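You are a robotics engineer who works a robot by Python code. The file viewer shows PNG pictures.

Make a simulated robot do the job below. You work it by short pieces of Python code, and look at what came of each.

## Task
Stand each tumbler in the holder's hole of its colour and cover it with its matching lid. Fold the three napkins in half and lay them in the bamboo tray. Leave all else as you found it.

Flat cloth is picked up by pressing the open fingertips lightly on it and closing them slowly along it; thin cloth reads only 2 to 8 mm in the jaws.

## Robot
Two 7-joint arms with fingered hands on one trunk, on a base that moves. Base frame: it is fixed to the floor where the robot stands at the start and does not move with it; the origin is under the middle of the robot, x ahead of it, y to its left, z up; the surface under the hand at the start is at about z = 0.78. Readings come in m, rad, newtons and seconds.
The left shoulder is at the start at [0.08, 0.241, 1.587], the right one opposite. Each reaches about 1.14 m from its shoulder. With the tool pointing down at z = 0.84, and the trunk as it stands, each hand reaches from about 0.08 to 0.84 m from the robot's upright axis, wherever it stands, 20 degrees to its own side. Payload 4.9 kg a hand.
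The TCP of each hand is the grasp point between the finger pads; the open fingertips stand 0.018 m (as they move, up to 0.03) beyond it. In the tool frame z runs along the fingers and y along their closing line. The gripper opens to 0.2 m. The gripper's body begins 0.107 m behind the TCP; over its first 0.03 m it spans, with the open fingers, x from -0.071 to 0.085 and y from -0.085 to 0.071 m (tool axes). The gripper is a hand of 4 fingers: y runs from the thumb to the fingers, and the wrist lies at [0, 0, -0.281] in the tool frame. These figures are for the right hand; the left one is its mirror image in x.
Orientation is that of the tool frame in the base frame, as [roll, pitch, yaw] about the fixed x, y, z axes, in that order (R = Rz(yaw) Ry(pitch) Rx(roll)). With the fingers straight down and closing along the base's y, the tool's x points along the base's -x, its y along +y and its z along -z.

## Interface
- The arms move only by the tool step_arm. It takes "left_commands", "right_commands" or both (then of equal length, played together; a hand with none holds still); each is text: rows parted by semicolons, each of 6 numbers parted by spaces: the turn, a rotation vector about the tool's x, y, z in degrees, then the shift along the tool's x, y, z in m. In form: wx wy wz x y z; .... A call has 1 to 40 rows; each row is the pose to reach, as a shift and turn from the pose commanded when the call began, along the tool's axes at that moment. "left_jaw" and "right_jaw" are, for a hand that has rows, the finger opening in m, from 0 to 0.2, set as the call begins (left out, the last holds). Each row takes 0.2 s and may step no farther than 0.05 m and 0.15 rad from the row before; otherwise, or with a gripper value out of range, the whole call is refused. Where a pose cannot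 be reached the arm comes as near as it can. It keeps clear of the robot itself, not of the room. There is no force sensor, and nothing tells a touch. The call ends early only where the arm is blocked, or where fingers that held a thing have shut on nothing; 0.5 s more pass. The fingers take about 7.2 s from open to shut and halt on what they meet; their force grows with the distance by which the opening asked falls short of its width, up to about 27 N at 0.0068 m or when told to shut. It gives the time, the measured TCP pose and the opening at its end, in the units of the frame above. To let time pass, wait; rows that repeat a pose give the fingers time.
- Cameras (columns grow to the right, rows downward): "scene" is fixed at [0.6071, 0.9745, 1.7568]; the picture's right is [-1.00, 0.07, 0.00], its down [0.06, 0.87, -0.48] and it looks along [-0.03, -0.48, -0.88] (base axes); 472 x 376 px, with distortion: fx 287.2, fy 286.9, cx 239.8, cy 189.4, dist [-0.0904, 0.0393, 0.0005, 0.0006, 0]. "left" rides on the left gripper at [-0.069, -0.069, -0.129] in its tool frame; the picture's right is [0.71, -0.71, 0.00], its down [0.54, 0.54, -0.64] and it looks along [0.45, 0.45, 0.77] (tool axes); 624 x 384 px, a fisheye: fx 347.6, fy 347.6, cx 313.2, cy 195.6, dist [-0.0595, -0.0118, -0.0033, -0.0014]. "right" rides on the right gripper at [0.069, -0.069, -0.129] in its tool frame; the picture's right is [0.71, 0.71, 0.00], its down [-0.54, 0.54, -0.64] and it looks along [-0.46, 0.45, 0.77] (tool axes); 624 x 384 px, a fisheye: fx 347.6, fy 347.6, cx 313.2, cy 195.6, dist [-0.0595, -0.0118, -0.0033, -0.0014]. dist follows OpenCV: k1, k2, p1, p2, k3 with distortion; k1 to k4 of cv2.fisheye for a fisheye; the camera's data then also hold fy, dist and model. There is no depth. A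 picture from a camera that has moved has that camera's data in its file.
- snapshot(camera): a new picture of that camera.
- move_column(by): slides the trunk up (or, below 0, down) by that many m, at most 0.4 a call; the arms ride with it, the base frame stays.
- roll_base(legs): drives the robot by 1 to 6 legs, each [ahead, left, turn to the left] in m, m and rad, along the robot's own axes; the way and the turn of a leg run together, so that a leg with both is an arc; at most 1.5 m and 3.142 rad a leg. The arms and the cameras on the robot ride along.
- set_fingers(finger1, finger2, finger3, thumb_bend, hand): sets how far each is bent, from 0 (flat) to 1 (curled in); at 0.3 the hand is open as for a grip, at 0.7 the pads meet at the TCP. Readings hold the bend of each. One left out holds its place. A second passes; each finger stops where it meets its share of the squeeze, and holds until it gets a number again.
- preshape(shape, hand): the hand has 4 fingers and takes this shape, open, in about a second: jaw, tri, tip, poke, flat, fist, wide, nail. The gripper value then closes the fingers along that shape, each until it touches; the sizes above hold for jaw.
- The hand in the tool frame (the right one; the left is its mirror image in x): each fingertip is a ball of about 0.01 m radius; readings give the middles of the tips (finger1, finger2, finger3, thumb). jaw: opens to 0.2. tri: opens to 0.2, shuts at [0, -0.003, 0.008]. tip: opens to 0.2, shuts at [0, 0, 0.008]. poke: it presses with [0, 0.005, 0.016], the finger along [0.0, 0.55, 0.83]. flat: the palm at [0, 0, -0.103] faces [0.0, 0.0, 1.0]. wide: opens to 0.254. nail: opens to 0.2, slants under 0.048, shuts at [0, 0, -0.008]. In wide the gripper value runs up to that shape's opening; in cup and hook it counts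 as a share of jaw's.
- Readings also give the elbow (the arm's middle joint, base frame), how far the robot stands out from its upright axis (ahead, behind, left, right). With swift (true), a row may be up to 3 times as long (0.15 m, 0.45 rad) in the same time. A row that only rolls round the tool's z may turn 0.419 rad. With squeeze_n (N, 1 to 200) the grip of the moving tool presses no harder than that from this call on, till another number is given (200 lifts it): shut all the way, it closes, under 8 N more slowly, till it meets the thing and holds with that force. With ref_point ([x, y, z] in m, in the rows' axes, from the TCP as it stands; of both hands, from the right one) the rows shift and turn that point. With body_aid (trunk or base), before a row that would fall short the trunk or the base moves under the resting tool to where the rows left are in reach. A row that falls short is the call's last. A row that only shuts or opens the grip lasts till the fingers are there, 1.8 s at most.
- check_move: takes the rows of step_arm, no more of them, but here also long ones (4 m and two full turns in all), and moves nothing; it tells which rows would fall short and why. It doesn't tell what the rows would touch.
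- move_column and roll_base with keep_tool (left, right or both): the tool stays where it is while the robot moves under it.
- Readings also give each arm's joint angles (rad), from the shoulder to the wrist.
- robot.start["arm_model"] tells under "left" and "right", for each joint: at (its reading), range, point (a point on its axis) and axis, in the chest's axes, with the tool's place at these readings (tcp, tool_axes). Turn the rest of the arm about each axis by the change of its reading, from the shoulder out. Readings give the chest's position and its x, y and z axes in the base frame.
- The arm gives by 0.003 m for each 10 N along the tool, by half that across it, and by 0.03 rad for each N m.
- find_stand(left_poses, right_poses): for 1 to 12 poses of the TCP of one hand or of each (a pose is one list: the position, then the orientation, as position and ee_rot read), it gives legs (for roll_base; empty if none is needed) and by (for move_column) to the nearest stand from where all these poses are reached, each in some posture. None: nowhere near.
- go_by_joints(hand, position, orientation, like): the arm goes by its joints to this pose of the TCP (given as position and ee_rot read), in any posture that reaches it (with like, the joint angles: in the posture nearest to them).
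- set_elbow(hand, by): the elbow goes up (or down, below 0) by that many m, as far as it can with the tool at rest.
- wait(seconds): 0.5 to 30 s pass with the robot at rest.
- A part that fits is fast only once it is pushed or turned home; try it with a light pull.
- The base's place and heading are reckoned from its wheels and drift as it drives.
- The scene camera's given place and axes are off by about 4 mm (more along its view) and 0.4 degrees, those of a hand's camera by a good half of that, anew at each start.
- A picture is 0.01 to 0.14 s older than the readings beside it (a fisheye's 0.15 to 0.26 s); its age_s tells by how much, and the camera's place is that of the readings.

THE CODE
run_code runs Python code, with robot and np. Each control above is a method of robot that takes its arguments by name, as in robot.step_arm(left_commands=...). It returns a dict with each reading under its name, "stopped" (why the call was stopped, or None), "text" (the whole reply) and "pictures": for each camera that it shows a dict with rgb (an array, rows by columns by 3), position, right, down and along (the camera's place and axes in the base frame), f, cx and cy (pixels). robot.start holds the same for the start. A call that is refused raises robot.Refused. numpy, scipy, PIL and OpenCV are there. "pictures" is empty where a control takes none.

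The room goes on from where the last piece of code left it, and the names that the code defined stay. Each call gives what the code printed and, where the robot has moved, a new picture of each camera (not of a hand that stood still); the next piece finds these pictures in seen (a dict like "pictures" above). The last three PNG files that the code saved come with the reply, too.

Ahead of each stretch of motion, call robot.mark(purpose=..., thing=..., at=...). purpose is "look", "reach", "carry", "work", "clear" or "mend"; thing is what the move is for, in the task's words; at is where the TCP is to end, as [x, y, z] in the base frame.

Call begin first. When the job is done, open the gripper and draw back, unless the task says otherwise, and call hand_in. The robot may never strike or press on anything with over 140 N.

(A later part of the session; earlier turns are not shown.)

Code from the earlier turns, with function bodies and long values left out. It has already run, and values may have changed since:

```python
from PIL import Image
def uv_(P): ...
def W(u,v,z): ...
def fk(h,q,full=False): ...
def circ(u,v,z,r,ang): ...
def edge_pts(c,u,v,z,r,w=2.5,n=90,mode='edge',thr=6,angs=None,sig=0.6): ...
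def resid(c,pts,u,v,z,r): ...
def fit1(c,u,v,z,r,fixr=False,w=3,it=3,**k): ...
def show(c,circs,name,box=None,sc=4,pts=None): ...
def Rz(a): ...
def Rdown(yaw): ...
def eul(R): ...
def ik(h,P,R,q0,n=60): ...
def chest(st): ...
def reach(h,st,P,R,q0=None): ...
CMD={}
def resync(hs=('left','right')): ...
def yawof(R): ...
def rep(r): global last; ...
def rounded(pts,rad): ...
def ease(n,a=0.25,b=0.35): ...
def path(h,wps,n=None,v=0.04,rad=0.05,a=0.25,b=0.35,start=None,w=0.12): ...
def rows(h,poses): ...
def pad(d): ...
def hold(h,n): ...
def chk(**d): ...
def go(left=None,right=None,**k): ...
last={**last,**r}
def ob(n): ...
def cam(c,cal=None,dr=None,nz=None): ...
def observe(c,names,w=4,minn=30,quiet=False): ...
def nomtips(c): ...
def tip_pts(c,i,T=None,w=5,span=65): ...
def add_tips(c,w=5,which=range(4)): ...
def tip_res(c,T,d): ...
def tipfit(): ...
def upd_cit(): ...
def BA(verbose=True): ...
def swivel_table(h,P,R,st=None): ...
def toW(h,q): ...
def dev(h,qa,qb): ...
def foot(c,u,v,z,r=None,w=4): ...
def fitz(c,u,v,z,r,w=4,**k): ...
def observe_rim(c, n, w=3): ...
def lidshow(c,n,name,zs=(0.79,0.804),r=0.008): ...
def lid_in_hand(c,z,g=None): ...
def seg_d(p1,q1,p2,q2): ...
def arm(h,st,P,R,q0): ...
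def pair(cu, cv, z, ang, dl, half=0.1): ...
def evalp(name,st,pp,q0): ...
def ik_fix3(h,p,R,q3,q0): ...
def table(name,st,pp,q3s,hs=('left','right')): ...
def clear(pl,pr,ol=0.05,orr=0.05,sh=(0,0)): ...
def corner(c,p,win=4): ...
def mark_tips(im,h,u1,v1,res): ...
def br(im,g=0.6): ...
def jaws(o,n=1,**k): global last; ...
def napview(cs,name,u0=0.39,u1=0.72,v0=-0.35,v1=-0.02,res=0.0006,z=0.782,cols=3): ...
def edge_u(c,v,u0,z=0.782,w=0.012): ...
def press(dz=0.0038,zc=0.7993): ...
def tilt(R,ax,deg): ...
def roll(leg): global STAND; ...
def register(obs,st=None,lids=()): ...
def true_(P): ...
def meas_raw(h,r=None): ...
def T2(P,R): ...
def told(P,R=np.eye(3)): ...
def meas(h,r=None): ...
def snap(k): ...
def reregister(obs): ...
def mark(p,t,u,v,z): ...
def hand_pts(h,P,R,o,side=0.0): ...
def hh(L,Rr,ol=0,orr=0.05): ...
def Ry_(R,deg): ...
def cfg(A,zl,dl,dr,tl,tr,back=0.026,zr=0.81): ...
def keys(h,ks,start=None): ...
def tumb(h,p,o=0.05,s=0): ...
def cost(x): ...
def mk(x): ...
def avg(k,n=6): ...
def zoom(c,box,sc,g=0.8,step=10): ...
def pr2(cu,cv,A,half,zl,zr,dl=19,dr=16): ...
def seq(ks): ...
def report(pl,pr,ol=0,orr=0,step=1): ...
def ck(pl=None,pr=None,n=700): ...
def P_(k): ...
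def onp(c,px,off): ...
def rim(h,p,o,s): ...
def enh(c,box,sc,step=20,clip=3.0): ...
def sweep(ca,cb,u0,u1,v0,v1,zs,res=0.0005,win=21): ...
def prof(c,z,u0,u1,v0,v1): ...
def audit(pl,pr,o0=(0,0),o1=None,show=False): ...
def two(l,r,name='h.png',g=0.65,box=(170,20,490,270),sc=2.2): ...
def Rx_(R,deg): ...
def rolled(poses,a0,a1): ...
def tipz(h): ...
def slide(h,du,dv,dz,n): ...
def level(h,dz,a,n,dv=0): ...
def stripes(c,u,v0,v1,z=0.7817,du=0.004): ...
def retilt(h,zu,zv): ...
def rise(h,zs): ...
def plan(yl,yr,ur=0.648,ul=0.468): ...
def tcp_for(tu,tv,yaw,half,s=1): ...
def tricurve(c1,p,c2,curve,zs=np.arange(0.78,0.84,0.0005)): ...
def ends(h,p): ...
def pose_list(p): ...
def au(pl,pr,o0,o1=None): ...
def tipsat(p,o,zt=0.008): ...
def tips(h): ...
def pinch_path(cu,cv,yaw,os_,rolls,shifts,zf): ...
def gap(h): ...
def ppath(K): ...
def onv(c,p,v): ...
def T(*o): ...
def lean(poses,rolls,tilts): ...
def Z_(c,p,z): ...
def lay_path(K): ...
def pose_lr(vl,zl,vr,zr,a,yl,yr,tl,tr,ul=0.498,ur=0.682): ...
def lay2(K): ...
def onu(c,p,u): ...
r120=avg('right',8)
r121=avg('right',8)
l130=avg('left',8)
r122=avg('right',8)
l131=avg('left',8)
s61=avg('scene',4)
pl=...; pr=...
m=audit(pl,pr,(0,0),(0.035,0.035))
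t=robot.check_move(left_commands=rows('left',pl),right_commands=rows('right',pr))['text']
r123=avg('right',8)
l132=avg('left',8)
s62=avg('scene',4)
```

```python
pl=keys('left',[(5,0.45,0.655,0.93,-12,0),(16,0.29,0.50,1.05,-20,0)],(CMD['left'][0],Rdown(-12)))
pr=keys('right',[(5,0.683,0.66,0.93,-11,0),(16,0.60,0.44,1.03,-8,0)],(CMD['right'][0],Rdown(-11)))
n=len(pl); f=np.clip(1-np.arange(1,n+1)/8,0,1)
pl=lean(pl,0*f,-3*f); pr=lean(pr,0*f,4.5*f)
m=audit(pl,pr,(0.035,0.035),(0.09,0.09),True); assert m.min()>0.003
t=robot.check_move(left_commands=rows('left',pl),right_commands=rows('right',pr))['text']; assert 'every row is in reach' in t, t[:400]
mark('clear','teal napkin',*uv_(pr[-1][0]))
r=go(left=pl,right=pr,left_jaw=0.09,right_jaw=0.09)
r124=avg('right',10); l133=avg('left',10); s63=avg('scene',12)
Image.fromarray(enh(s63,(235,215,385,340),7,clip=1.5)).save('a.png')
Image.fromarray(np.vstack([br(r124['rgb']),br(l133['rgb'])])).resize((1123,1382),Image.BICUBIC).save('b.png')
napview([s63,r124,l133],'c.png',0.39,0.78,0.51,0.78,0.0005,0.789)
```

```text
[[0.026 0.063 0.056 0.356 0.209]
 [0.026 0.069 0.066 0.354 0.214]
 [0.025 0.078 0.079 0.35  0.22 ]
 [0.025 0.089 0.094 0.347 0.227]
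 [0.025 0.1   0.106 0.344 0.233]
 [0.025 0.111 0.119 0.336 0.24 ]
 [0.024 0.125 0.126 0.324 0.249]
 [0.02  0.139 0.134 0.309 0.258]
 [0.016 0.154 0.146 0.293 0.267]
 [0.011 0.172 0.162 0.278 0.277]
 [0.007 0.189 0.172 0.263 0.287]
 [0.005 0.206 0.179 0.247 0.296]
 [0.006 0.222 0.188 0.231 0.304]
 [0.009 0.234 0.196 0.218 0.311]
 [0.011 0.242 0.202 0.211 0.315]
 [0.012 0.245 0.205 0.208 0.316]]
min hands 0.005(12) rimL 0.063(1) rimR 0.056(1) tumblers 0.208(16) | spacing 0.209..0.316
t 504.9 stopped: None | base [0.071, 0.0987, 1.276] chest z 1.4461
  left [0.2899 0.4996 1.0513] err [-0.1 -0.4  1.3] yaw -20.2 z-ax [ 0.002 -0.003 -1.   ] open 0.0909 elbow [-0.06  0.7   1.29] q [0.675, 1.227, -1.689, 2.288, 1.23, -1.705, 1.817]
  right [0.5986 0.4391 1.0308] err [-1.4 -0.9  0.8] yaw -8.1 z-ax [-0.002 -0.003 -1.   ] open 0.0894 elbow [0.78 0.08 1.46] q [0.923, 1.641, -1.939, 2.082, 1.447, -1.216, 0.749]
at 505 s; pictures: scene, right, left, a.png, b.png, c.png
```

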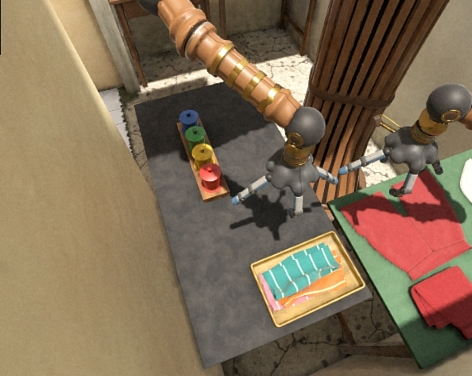

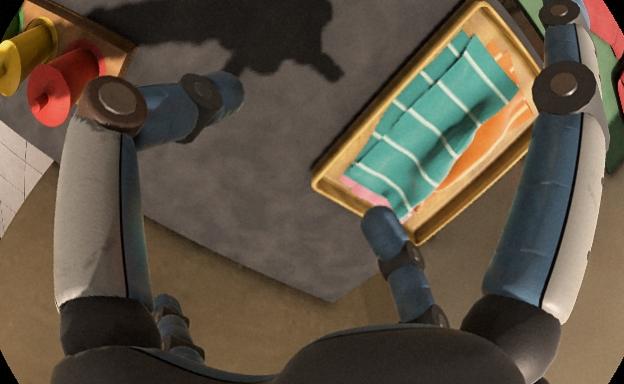

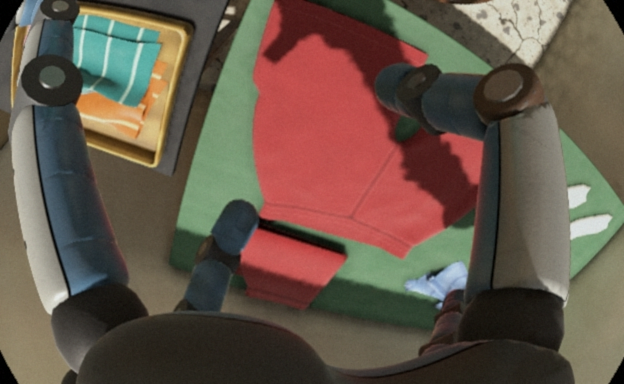

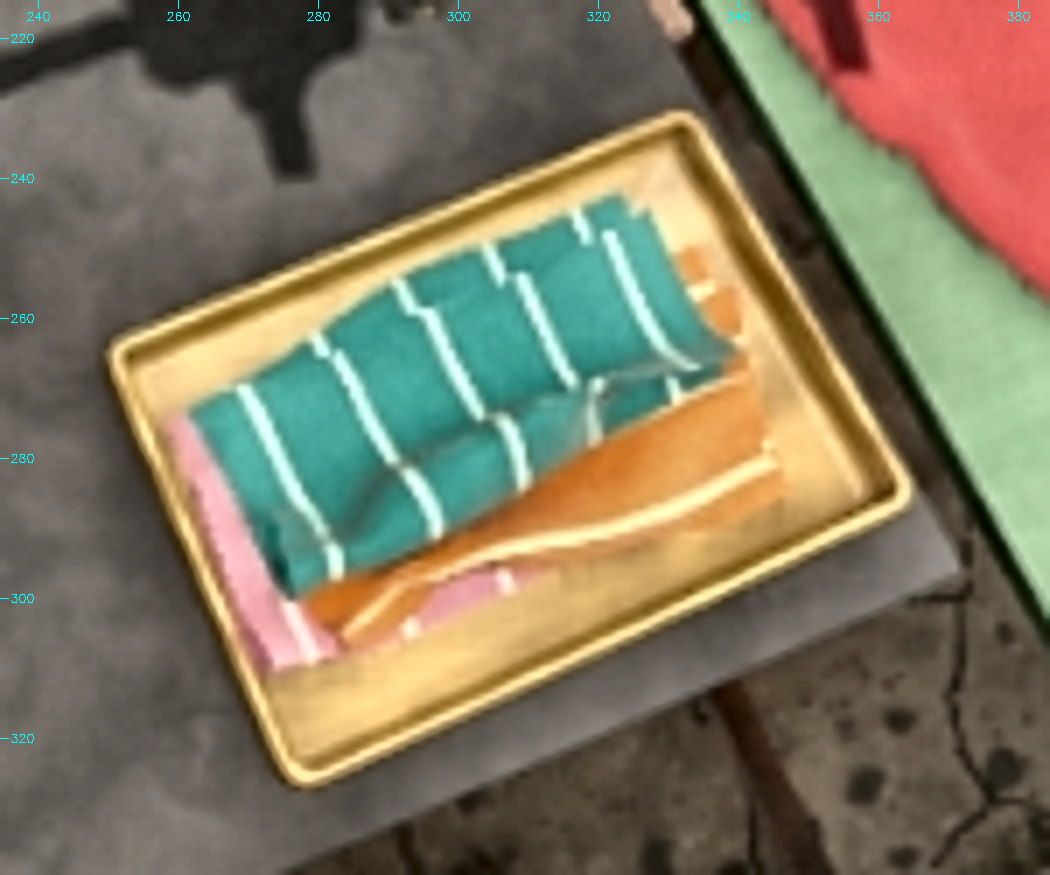

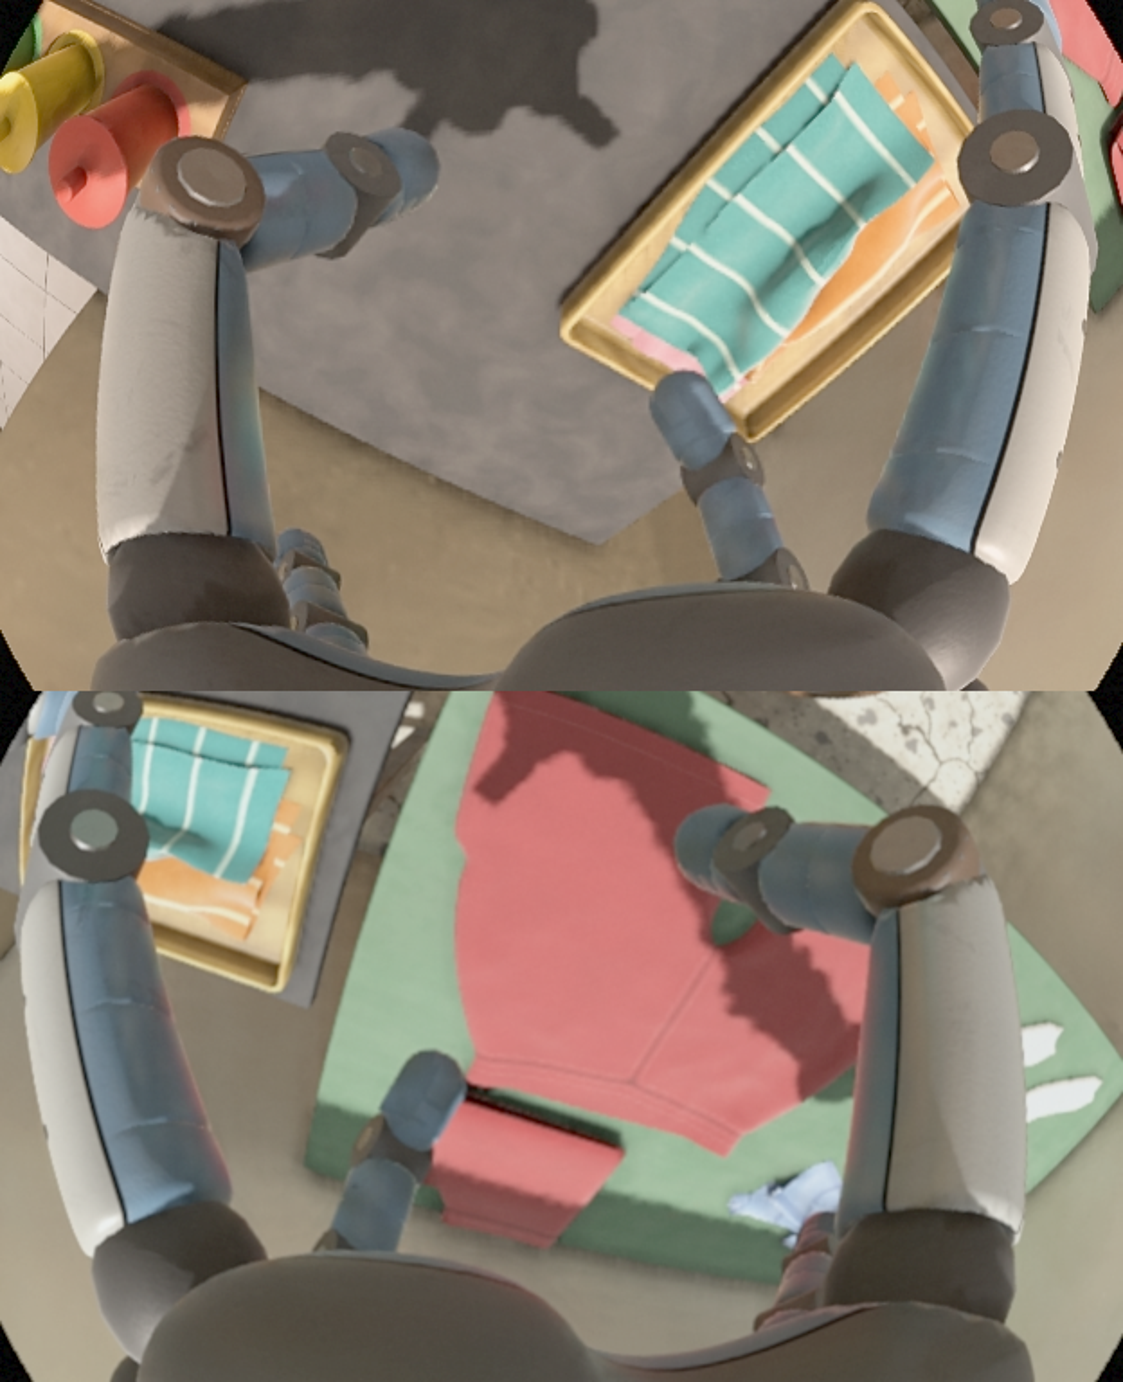

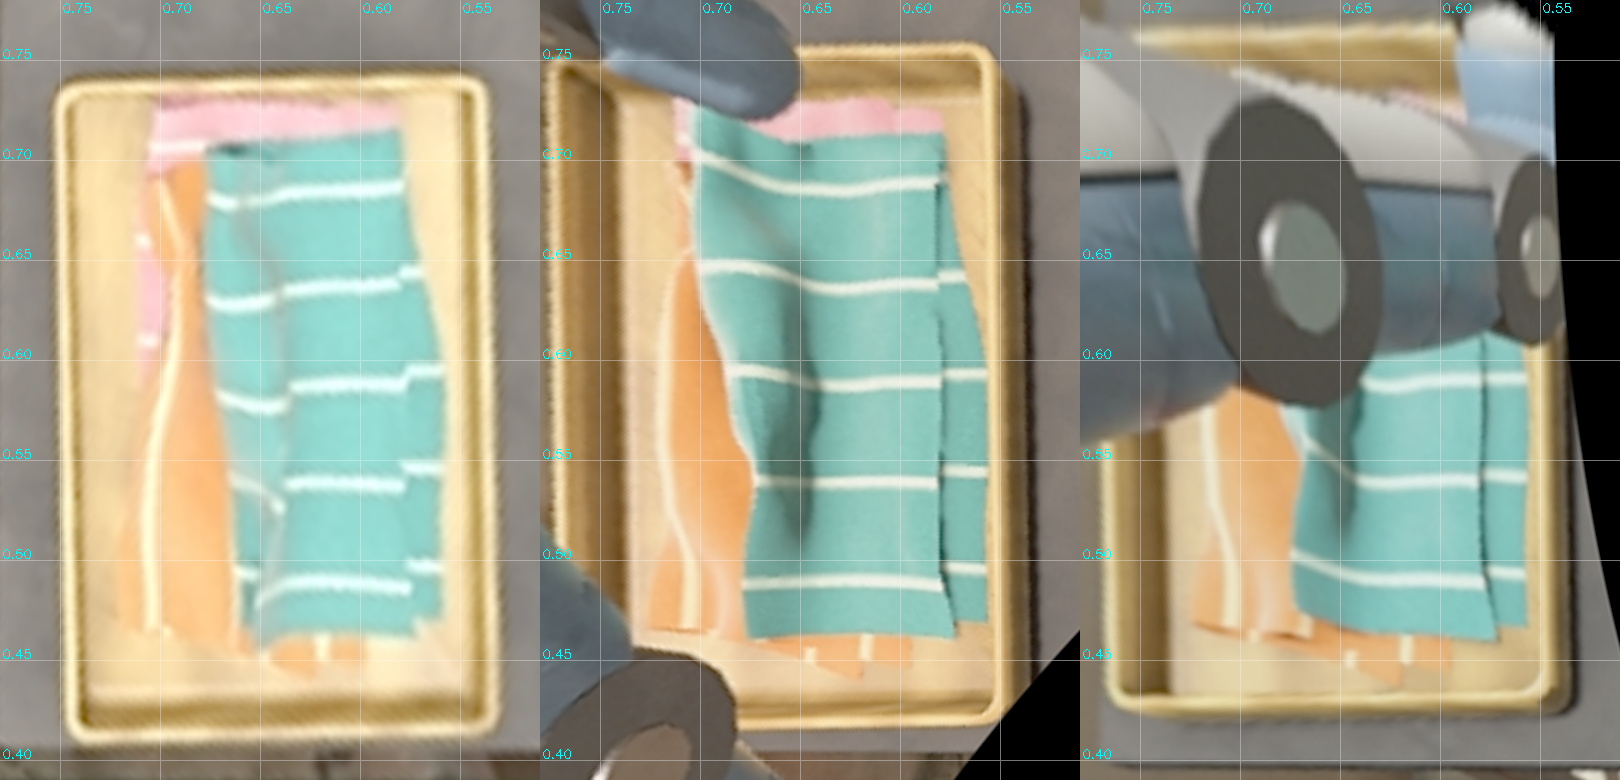

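```python
Image.fromarray(enh(r124,(320,10,560,240),5,clip=1.5)).save('a.png')
Image.fromarray(enh(l133,(60,0,210,160),6,step=10,clip=1.5)).save('b.png')
s0=robot.start['pictures']['scene']['rgb']
Image.fromarray(np.hstack([s0,s63['rgb']])).resize((1888,752),Image.BICUBIC).save('c.png')
```

```text
at 505 s; pictures: a.png, b.png, c.png
```

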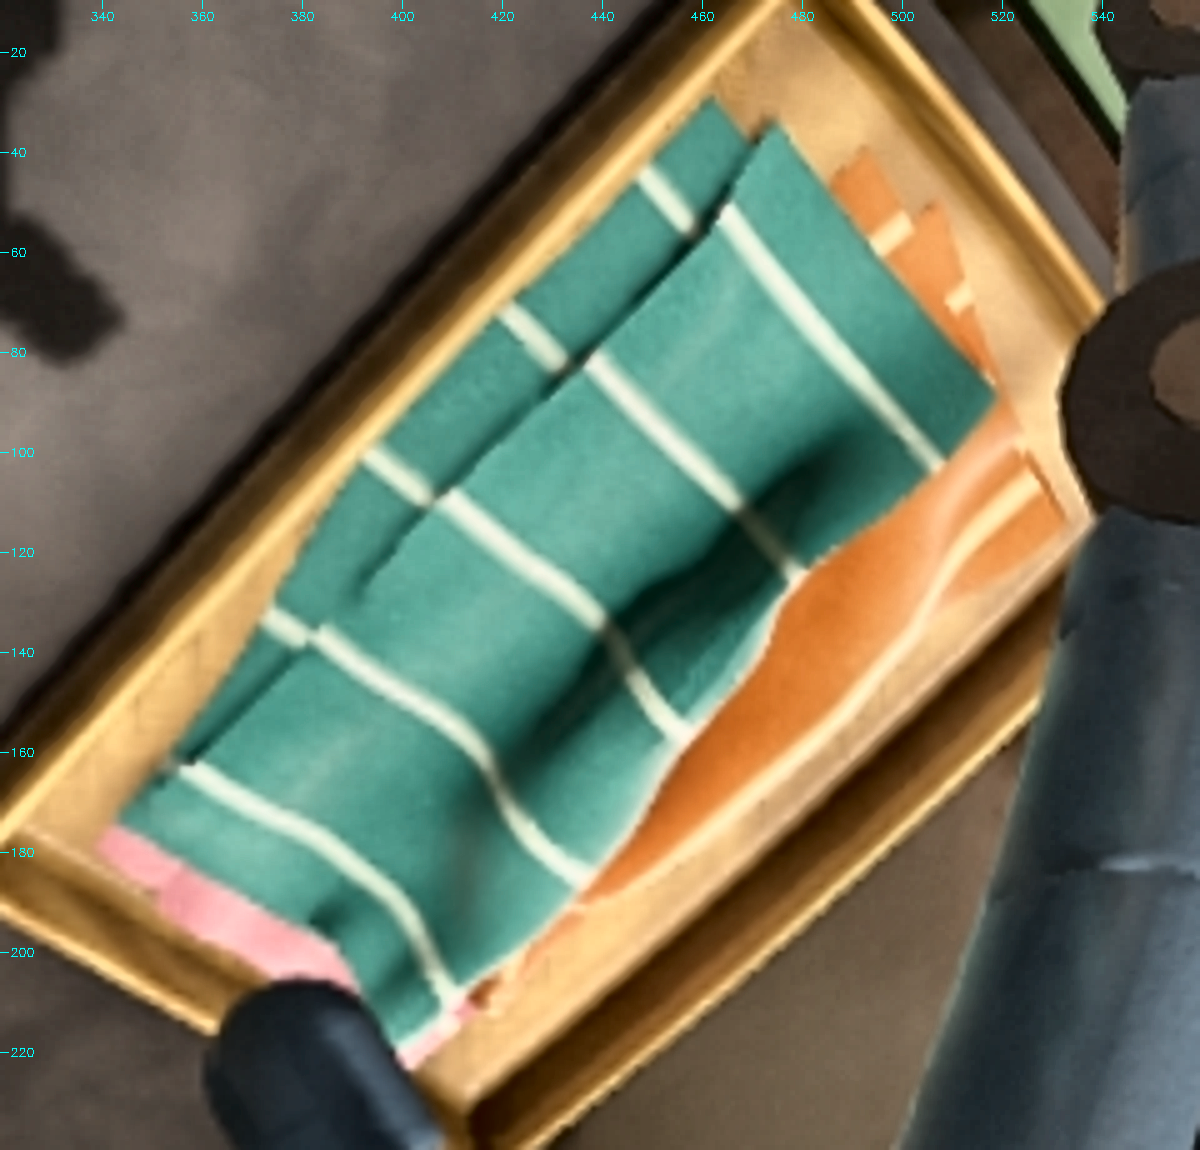

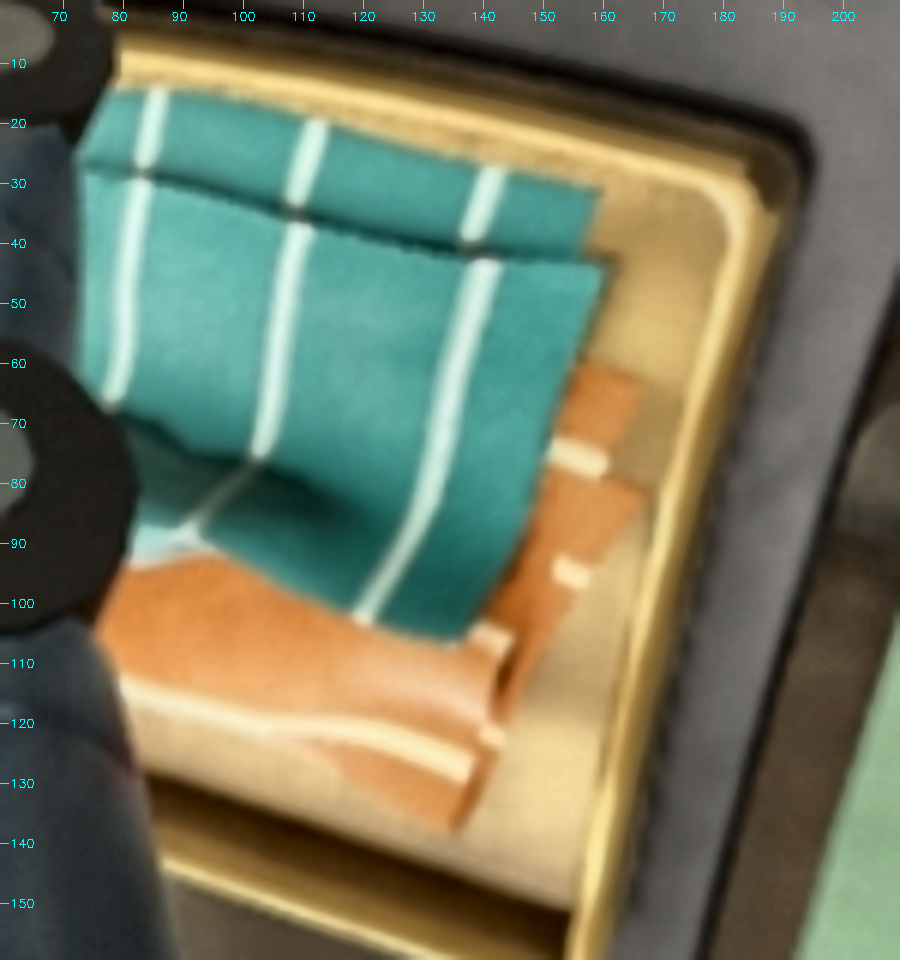

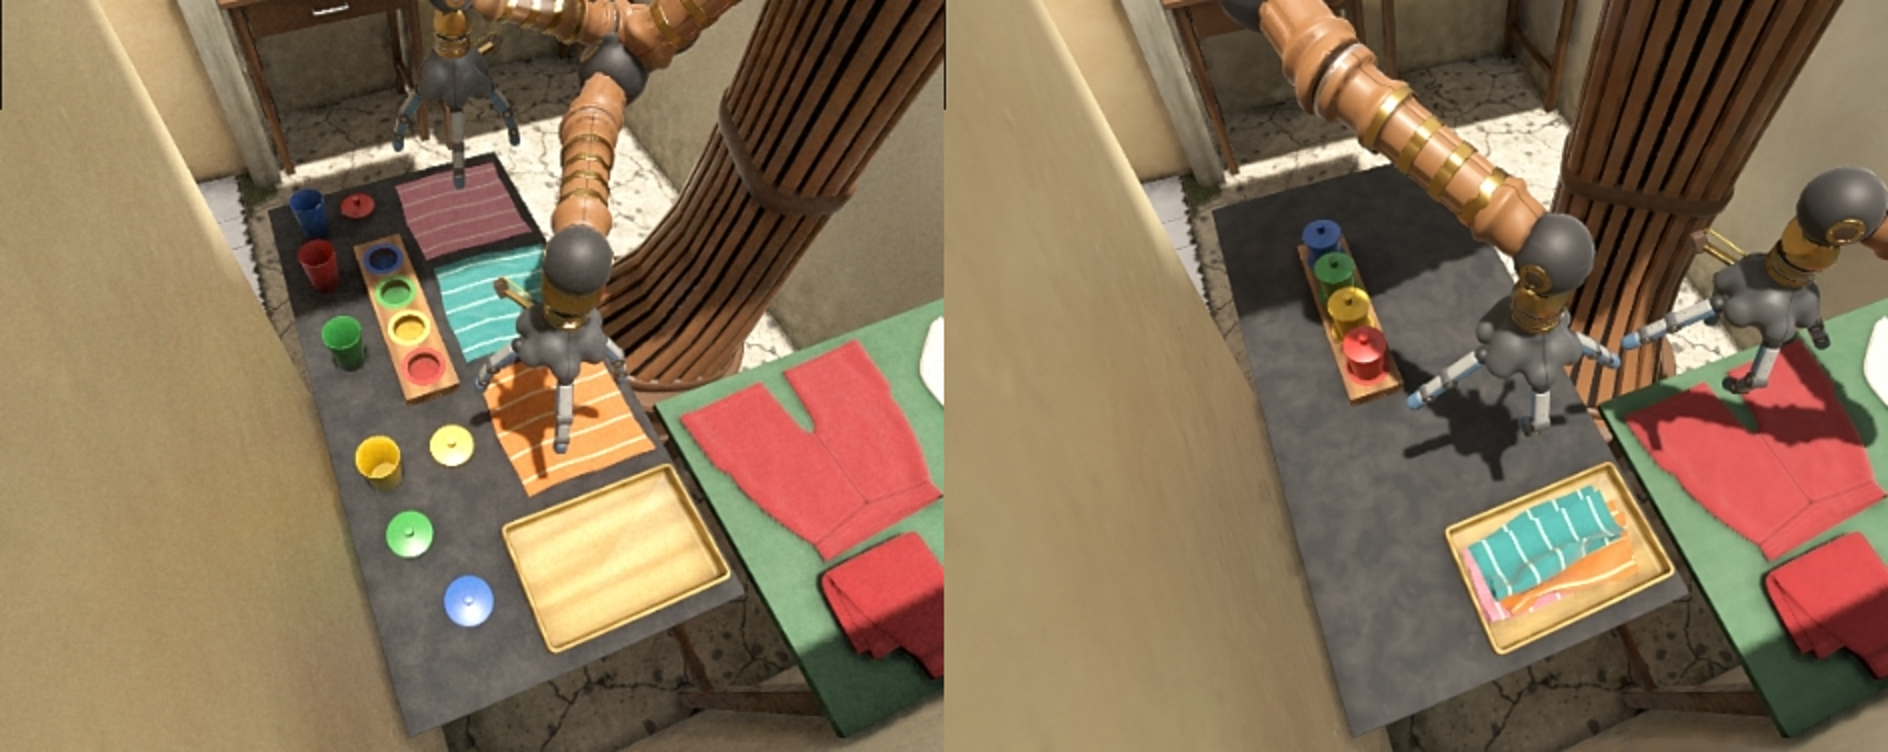

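```python
cl,cr,cs=cam(l133),cam(r124),cam(s63)
S=lambda X,Y:(235+X/7-0.5,215+Y/7-0.5)
cur={1:[S(*p) for p in[(244,388),(275,460),(300,510),(325,540),(335,555),(336,578)]],
     2:[S(*p) for p in[(338,355),(365,410),(400,465),(425,490),(437,520),(437,537)]],
     3:[S(*p) for p in[(428,312),(455,365),(482,420),(497,417),(515,435),(524,465),(524,490)]],
     4:[S(*p) for p in[(520,275),(545,330),(575,385),(600,382),(592,400),(595,440)]],
     5:[S(*p) for p in[(610,232),(640,305),(670,355),(697,368)]]}
for k,p in[(1,(410,209)),(1,(404,198)),(2,(436,186)),(2,(425,176)),(3,(456,157)),(3,(448,148)),(4,(479,125)),(5,(506,103))]:
    print(k,tricurve(cr,p,cs,cur[k]))
print('s5 crest',T((cr,(506,103)),(cl,(120,103))),'s4 crest',T((cr,(479,125)),(cl,(91,88))),'end crest',T((cr,(518.5,89)),(cl,(137,106))))
print('top corner',T((cr,(473,34)),(cl,(160.5,43.5))),'bottom corner',T((cr,(461.5,29)),(cl,(159.5,31))))
print('orange corners',T((cr,(492,39)),(cl,(166,63))),T((cr,(506,50)),(cl,(166.5,81))))
```

```text
1 (array([0.6862, 0.673 , 0.8215]), [0.0, 0.0])
1 (array([0.6836, 0.6616, 0.8089]), [0.0, 0.0])
2 (array([0.6359, 0.67  , 0.8241]), [0.0, 0.0])
2 (array([0.6367, 0.6505, 0.8175]), [0.0, 0.0])
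3 (array([0.5876, 0.6522, 0.8292]), [0.0, 0.0])
3 (array([0.5881, 0.6413, 0.819 ]), [0.0, 0.0])
4 (array([0.5383, 0.6443, 0.8244]), [0.0, 0.0])
5 (array([0.4922, 0.6528, 0.8198]), [0.0, 0.0])
s5 crest (array([0.4917, 0.658 , 0.8134]), [0.1, 0.1]) s4 crest (array([0.5381, 0.6442, 0.8236]), [0.6, 0.6]) end crest (array([0.4656, 0.6555, 0.813 ]), [0.9, 0.9])
top corner (array([0.4621, 0.5734, 0.785 ]), [0.0, 0.0]) bottom corner (array([0.4688, 0.5582, 0.7843]), [0.5, 0.5])
orange corners (array([0.4467, 0.5963, 0.7858]), [0.3, 0.3]) (array([0.4403, 0.6225, 0.7834]), [0.1, 0.1])
at 505 s; pictures: none, as the robot has not moved
```

```python
ks=[(7,0.61,0.565,0.96,-45,0),(13,0.60,0.645,0.872,-77,0),(17,0.60,0.652,0.843,-77.5,0)]
pa=keys('right',ks)
pb=keys('right',[(4,0.60,0.664,0.831,-78.5,0),(8,0.60,0.675,0.819,-80,0),(12,0.60,0.678,0.8142,-80,0)],pa[-1])
print(tipsat(pa[-1],0.1),tipsat(pb[-1],0.1))
m=audit(None,pa+pb,(0.09,0.09),(0.09,0.10),True); ck(None,pa+pb)
```

```text
[array([0.6586, 0.665 , 0.835 ]), array([0.5414, 0.639 , 0.835 ])] [array([0.6591, 0.6884, 0.8062]), array([0.5409, 0.6676, 0.8062])]
[[0.017 0.245 0.2   0.208 0.316]
 [0.035 0.245 0.192 0.207 0.316]
 [0.065 0.245 0.181 0.208 0.317]
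 [0.077 0.245 0.169 0.209 0.32 ]
 [0.081 0.245 0.157 0.211 0.325]
 [0.095 0.245 0.148 0.215 0.332]
 [0.113 0.245 0.131 0.219 0.339]
 [0.125 0.245 0.116 0.224 0.345]
 [0.14  0.245 0.101 0.232 0.353]
 [0.158 0.245 0.091 0.243 0.362]
 [0.175 0.245 0.087 0.257 0.371]
 [0.185 0.245 0.078 0.268 0.379]
 [0.189 0.245 0.07  0.275 0.386]
 [0.191 0.245 0.062 0.277 0.391]
 [0.192 0.245 0.053 0.28  0.397]
 [0.193 0.245 0.046 0.281 0.401]
 [0.194 0.245 0.044 0.281 0.403]
 [0.195 0.245 0.042 0.283 0.404]
 [0.197 0.245 0.037 0.286 0.407]
 [0.2   0.245 0.032 0.29  0.41 ]
 [0.203 0.245 0.027 0.293 0.413]
 [0.205 0.245 0.023 0.296 0.416]
 [0.208 0.245 0.018 0.299 0.42 ]
 [0.21  0.245 0.014 0.302 0.422]
 [0.212 0.245 0.012 0.304 0.424]
 [0.213 0.245 0.01  0.305 0.426]
 [0.213 0.245 0.008 0.306 0.427]
 [0.214 0.245 0.006 0.306 0.428]
 [0.214 0.245 0.006 0.307 0.428]]
min hands 0.017(1) rimL 0.245(1) rimR 0.006(29) tumblers 0.207(2) | spacing 0.316..0.428
check: every row is in reach
at 505 s; pictures: scene
```

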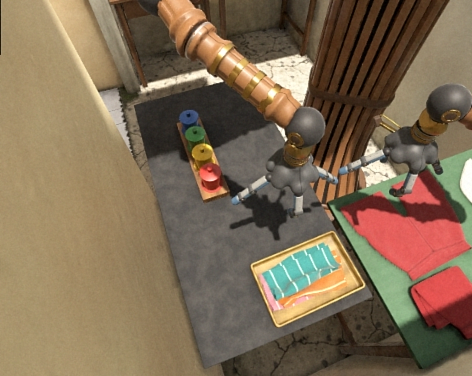

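```python
pa=keys('right',[(7,0.61,0.565,0.96,-45,-1),(13,0.60,0.645,0.872,-77,-3),(17,0.60,0.653,0.843,-77.5,-3)])
pb=keys('right',[(4,0.60,0.665,0.831,-78.5,-3),(8,0.60,0.676,0.819,-80,-3),(11,0.60,0.679,0.8142,-80,-3)],pa[-1])
m=audit(None,pa+pb,(0.09,0.09),(0.09,0.10)); assert m.min()>0.008
t=robot.check_move(right_commands=rows('right',pa+pb))['text']; assert 'every row is in reach' in t, t[:400]
mark('reach','teal napkin',*uv_(pa[-1][0]))
r=go(right=pa,right_jaw=0.10)
print(tips('right'))
assert np.linalg.norm(meas('right')[0]-CMD['right'][0])<0.005
mark('work','teal napkin',*uv_(pb[-1][0]))
r=go(right=pb)
print(tips('right'))
r125=avg('right',6)
mark('clear','teal napkin',0.60,0.677,0.875)
r=go(right=keys('right',[(3,0.60,0.679,0.826,-80,-3),(8,0.60,0.677,0.875,-80,-2)]))
r126=avg('right',8); l134=avg('left',10); s64=avg('scene',8)
Image.fromarray(np.vstack([br(r125['rgb']),br(r126['rgb'])])).resize((1123,1382),Image.BICUBIC).save('a.png')
Image.fromarray(np.hstack([enh(l133,(60,0,210,160),5,step=10,clip=1.5),enh(l134,(60,0,210,160),5,step=10,clip=1.5)])).save('b.png')
napview([s64,r126,l134],'c.png',0.39,0.78,0.51,0.78,0.0005,0.789)
```

```text
min hands 0.017(1) rimL 0.245(1) rimR 0.013(28) tumblers 0.208(2) | spacing 0.316..0.429
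t 509.3 stopped: None | base [0.071, 0.0987, 1.276] chest z 1.4449
  left [0.2896 0.5002 1.0507] err [-0.4  0.2  0.7] yaw -20.2 z-ax [ 0.002 -0.003 -1.   ] open 0.0909 elbow [-0.06  0.7   1.29] q [0.674, 1.227, -1.688, 2.29, 1.232, -1.707, 1.82]
  right [0.5972 0.6524 0.8437] err [-2.8 -0.6  0.7] yaw -77.4 z-ax [ 0.009 -0.055 -0.998] open 0.0991 elbow [0.67 0.28 1.31] q [0.396, 1.288, -1.93, 1.176, 1.435, -1.19, 1.653]
[array([0.6556, 0.6651, 0.8355]), array([0.5386, 0.6382, 0.8356])]
t 511.7 stopped: None | base [0.071, 0.0987, 1.276] chest z 1.4448
  left [0.2894 0.5002 1.0507] err [-0.6  0.2  0.7] yaw -20.2 z-ax [ 0.002 -0.003 -1.   ] open 0.0909 elbow [-0.06  0.7   1.29] q [0.674, 1.227, -1.688, 2.29, 1.23, -1.707, 1.82]
  right [0.5977 0.6788 0.815 ] err [-2.3 -0.2  0.8] yaw -79.4 z-ax [ 0.004 -0.054 -0.999] open 0.0991 elbow [0.64 0.31 1.28] q [0.304, 1.23, -1.894, 0.99, 1.447, -1.173, 1.595]
[array([0.6561, 0.6894, 0.8072]), array([0.5386, 0.6667, 0.807 ])]
t 513.8 stopped: None | base [0.071, 0.0987, 1.276] chest z 1.4457
  left [0.2896 0.5002 1.0507] err [-0.4  0.2  0.7] yaw -20.2 z-ax [ 0.002 -0.003 -1.   ] open 0.0909 elbow [-0.06  0.7   1.29] q [0.674, 1.227, -1.689, 2.288, 1.23, -1.707, 1.819]
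  right [0.5972 0.6761 0.8751] err [-2.8 -0.9  0.1] yaw -79.9 z-ax [ 0.003 -0.04  -0.999] open 0.0991 elbow [0.67 0.29 1.32] q [0.374, 1.311, -1.88, 1.152, 1.45, -1.225, 1.677]
at 514 s; pictures: scene, right, a.png, b.png, c.png
```

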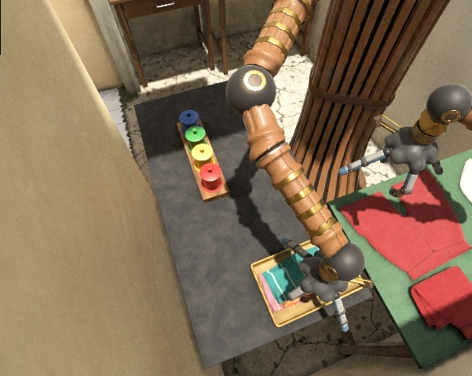

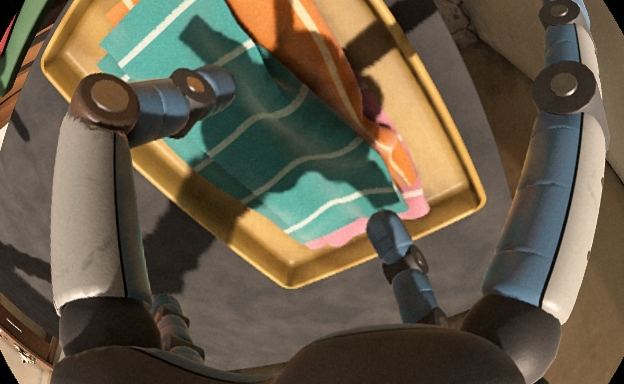

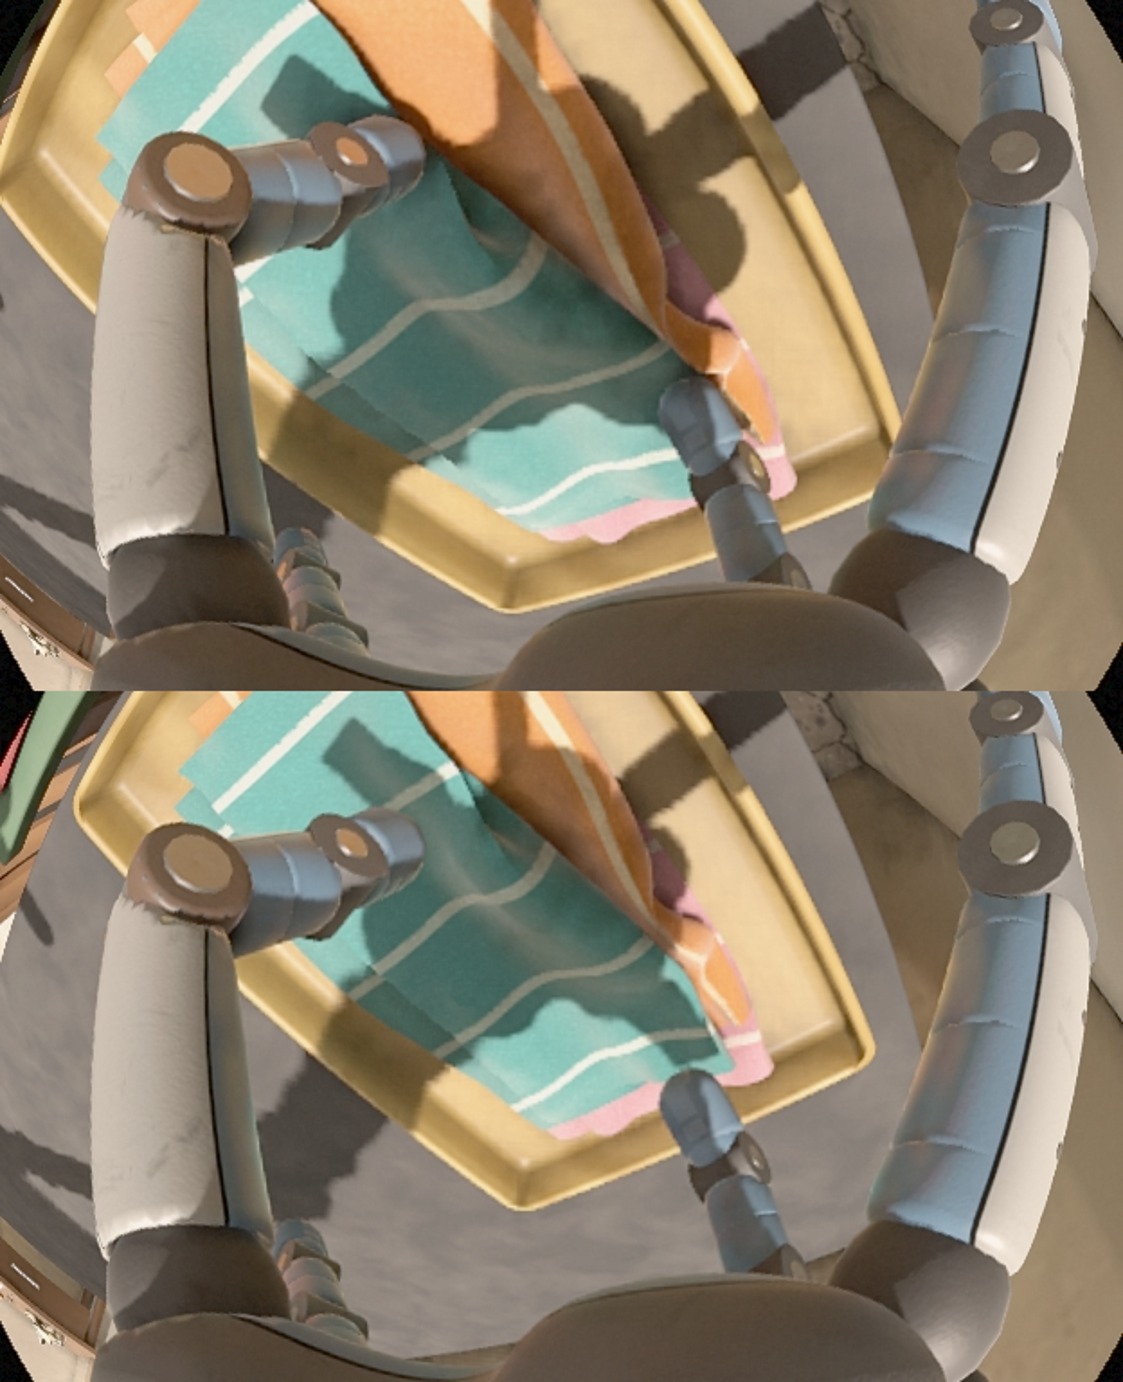

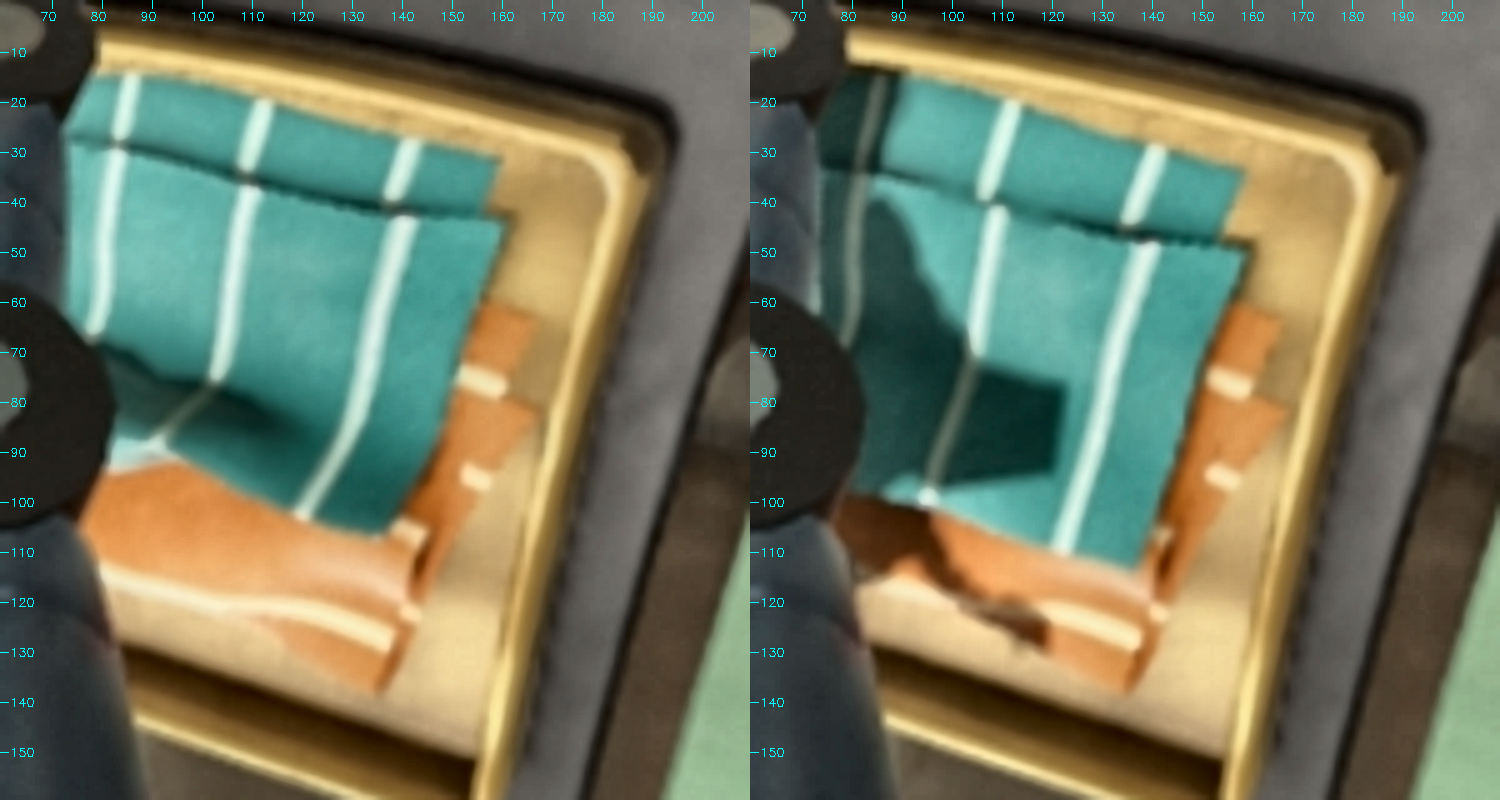

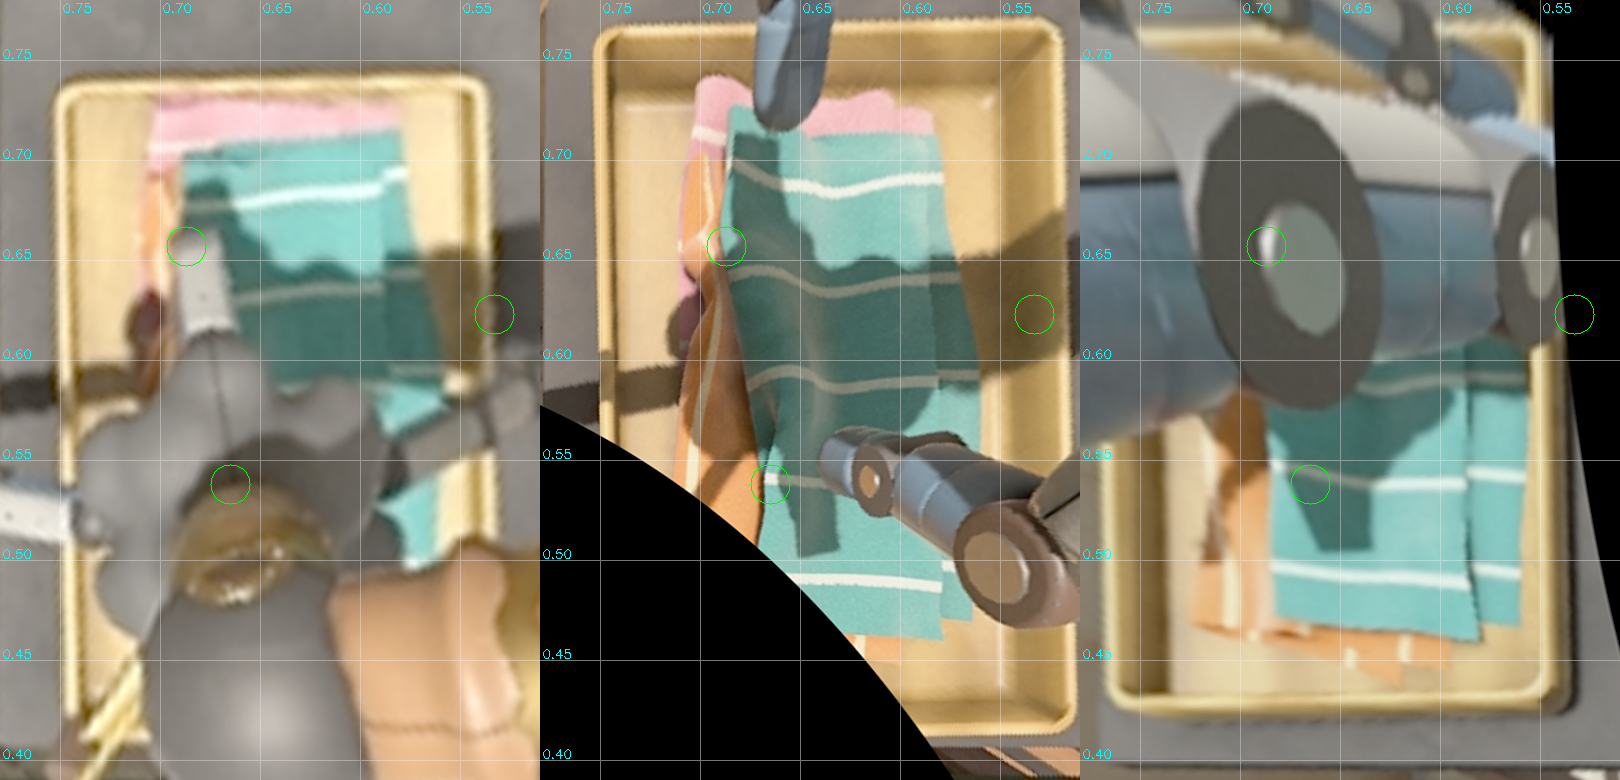

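```python
pa=keys('right',[(5,0.61,0.645,0.94,-72,-1),(15,0.62,0.44,1.05,-40,0)])
m=audit(None,pa,(0.09,0.10)); assert m.min()>0.01
t=robot.check_move(right_commands=rows('right',pa))['text']; assert 'every row is in reach' in t, t[:400]
mark('clear','teal napkin',*uv_(pa[-1][0]))
r=go(right=pa)
r127=avg('right',10); l135=avg('left',10); s65=avg('scene',14)
Image.fromarray(np.hstack([enh(s65,(235,215,385,340),6,clip=1.2),enh(s65,(165,95,265,220),6,clip=1.2)])).save('a.png')
Image.fromarray(br(r127['rgb'])).resize((1248,768),Image.BICUBIC).save('b.png')
napview([s65,r127,l135],'c.png',0.39,0.78,0.51,0.78,0.0005,0.789)
```

```text
min hands 0.093(15) rimL 0.245(1) rimR 0.072(1) tumblers 0.172(15) | spacing 0.329..0.395
t 517.8 stopped: None | base [0.071, 0.0987, 1.276] chest z 1.4455
  left [0.2905 0.4995 1.0508] err [ 0.5 -0.5  0.8] yaw -20.2 z-ax [ 0.002 -0.003 -1.   ] open 0.0909 elbow [-0.06  0.7   1.29] q [0.674, 1.232, -1.691, 2.286, 1.232, -1.7, 1.819]
  right [0.6188 0.4394 1.051 ] err [-1.2 -0.6  1. ] yaw -39.8 z-ax [-0.005 -0.001 -1.   ] open 0.0991 elbow [0.79 0.06 1.46] q [0.967, 1.63, -1.878, 2.066, 1.475, -1.269, 1.239]
at 518 s; pictures: scene, right, a.png, b.png, c.png
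```

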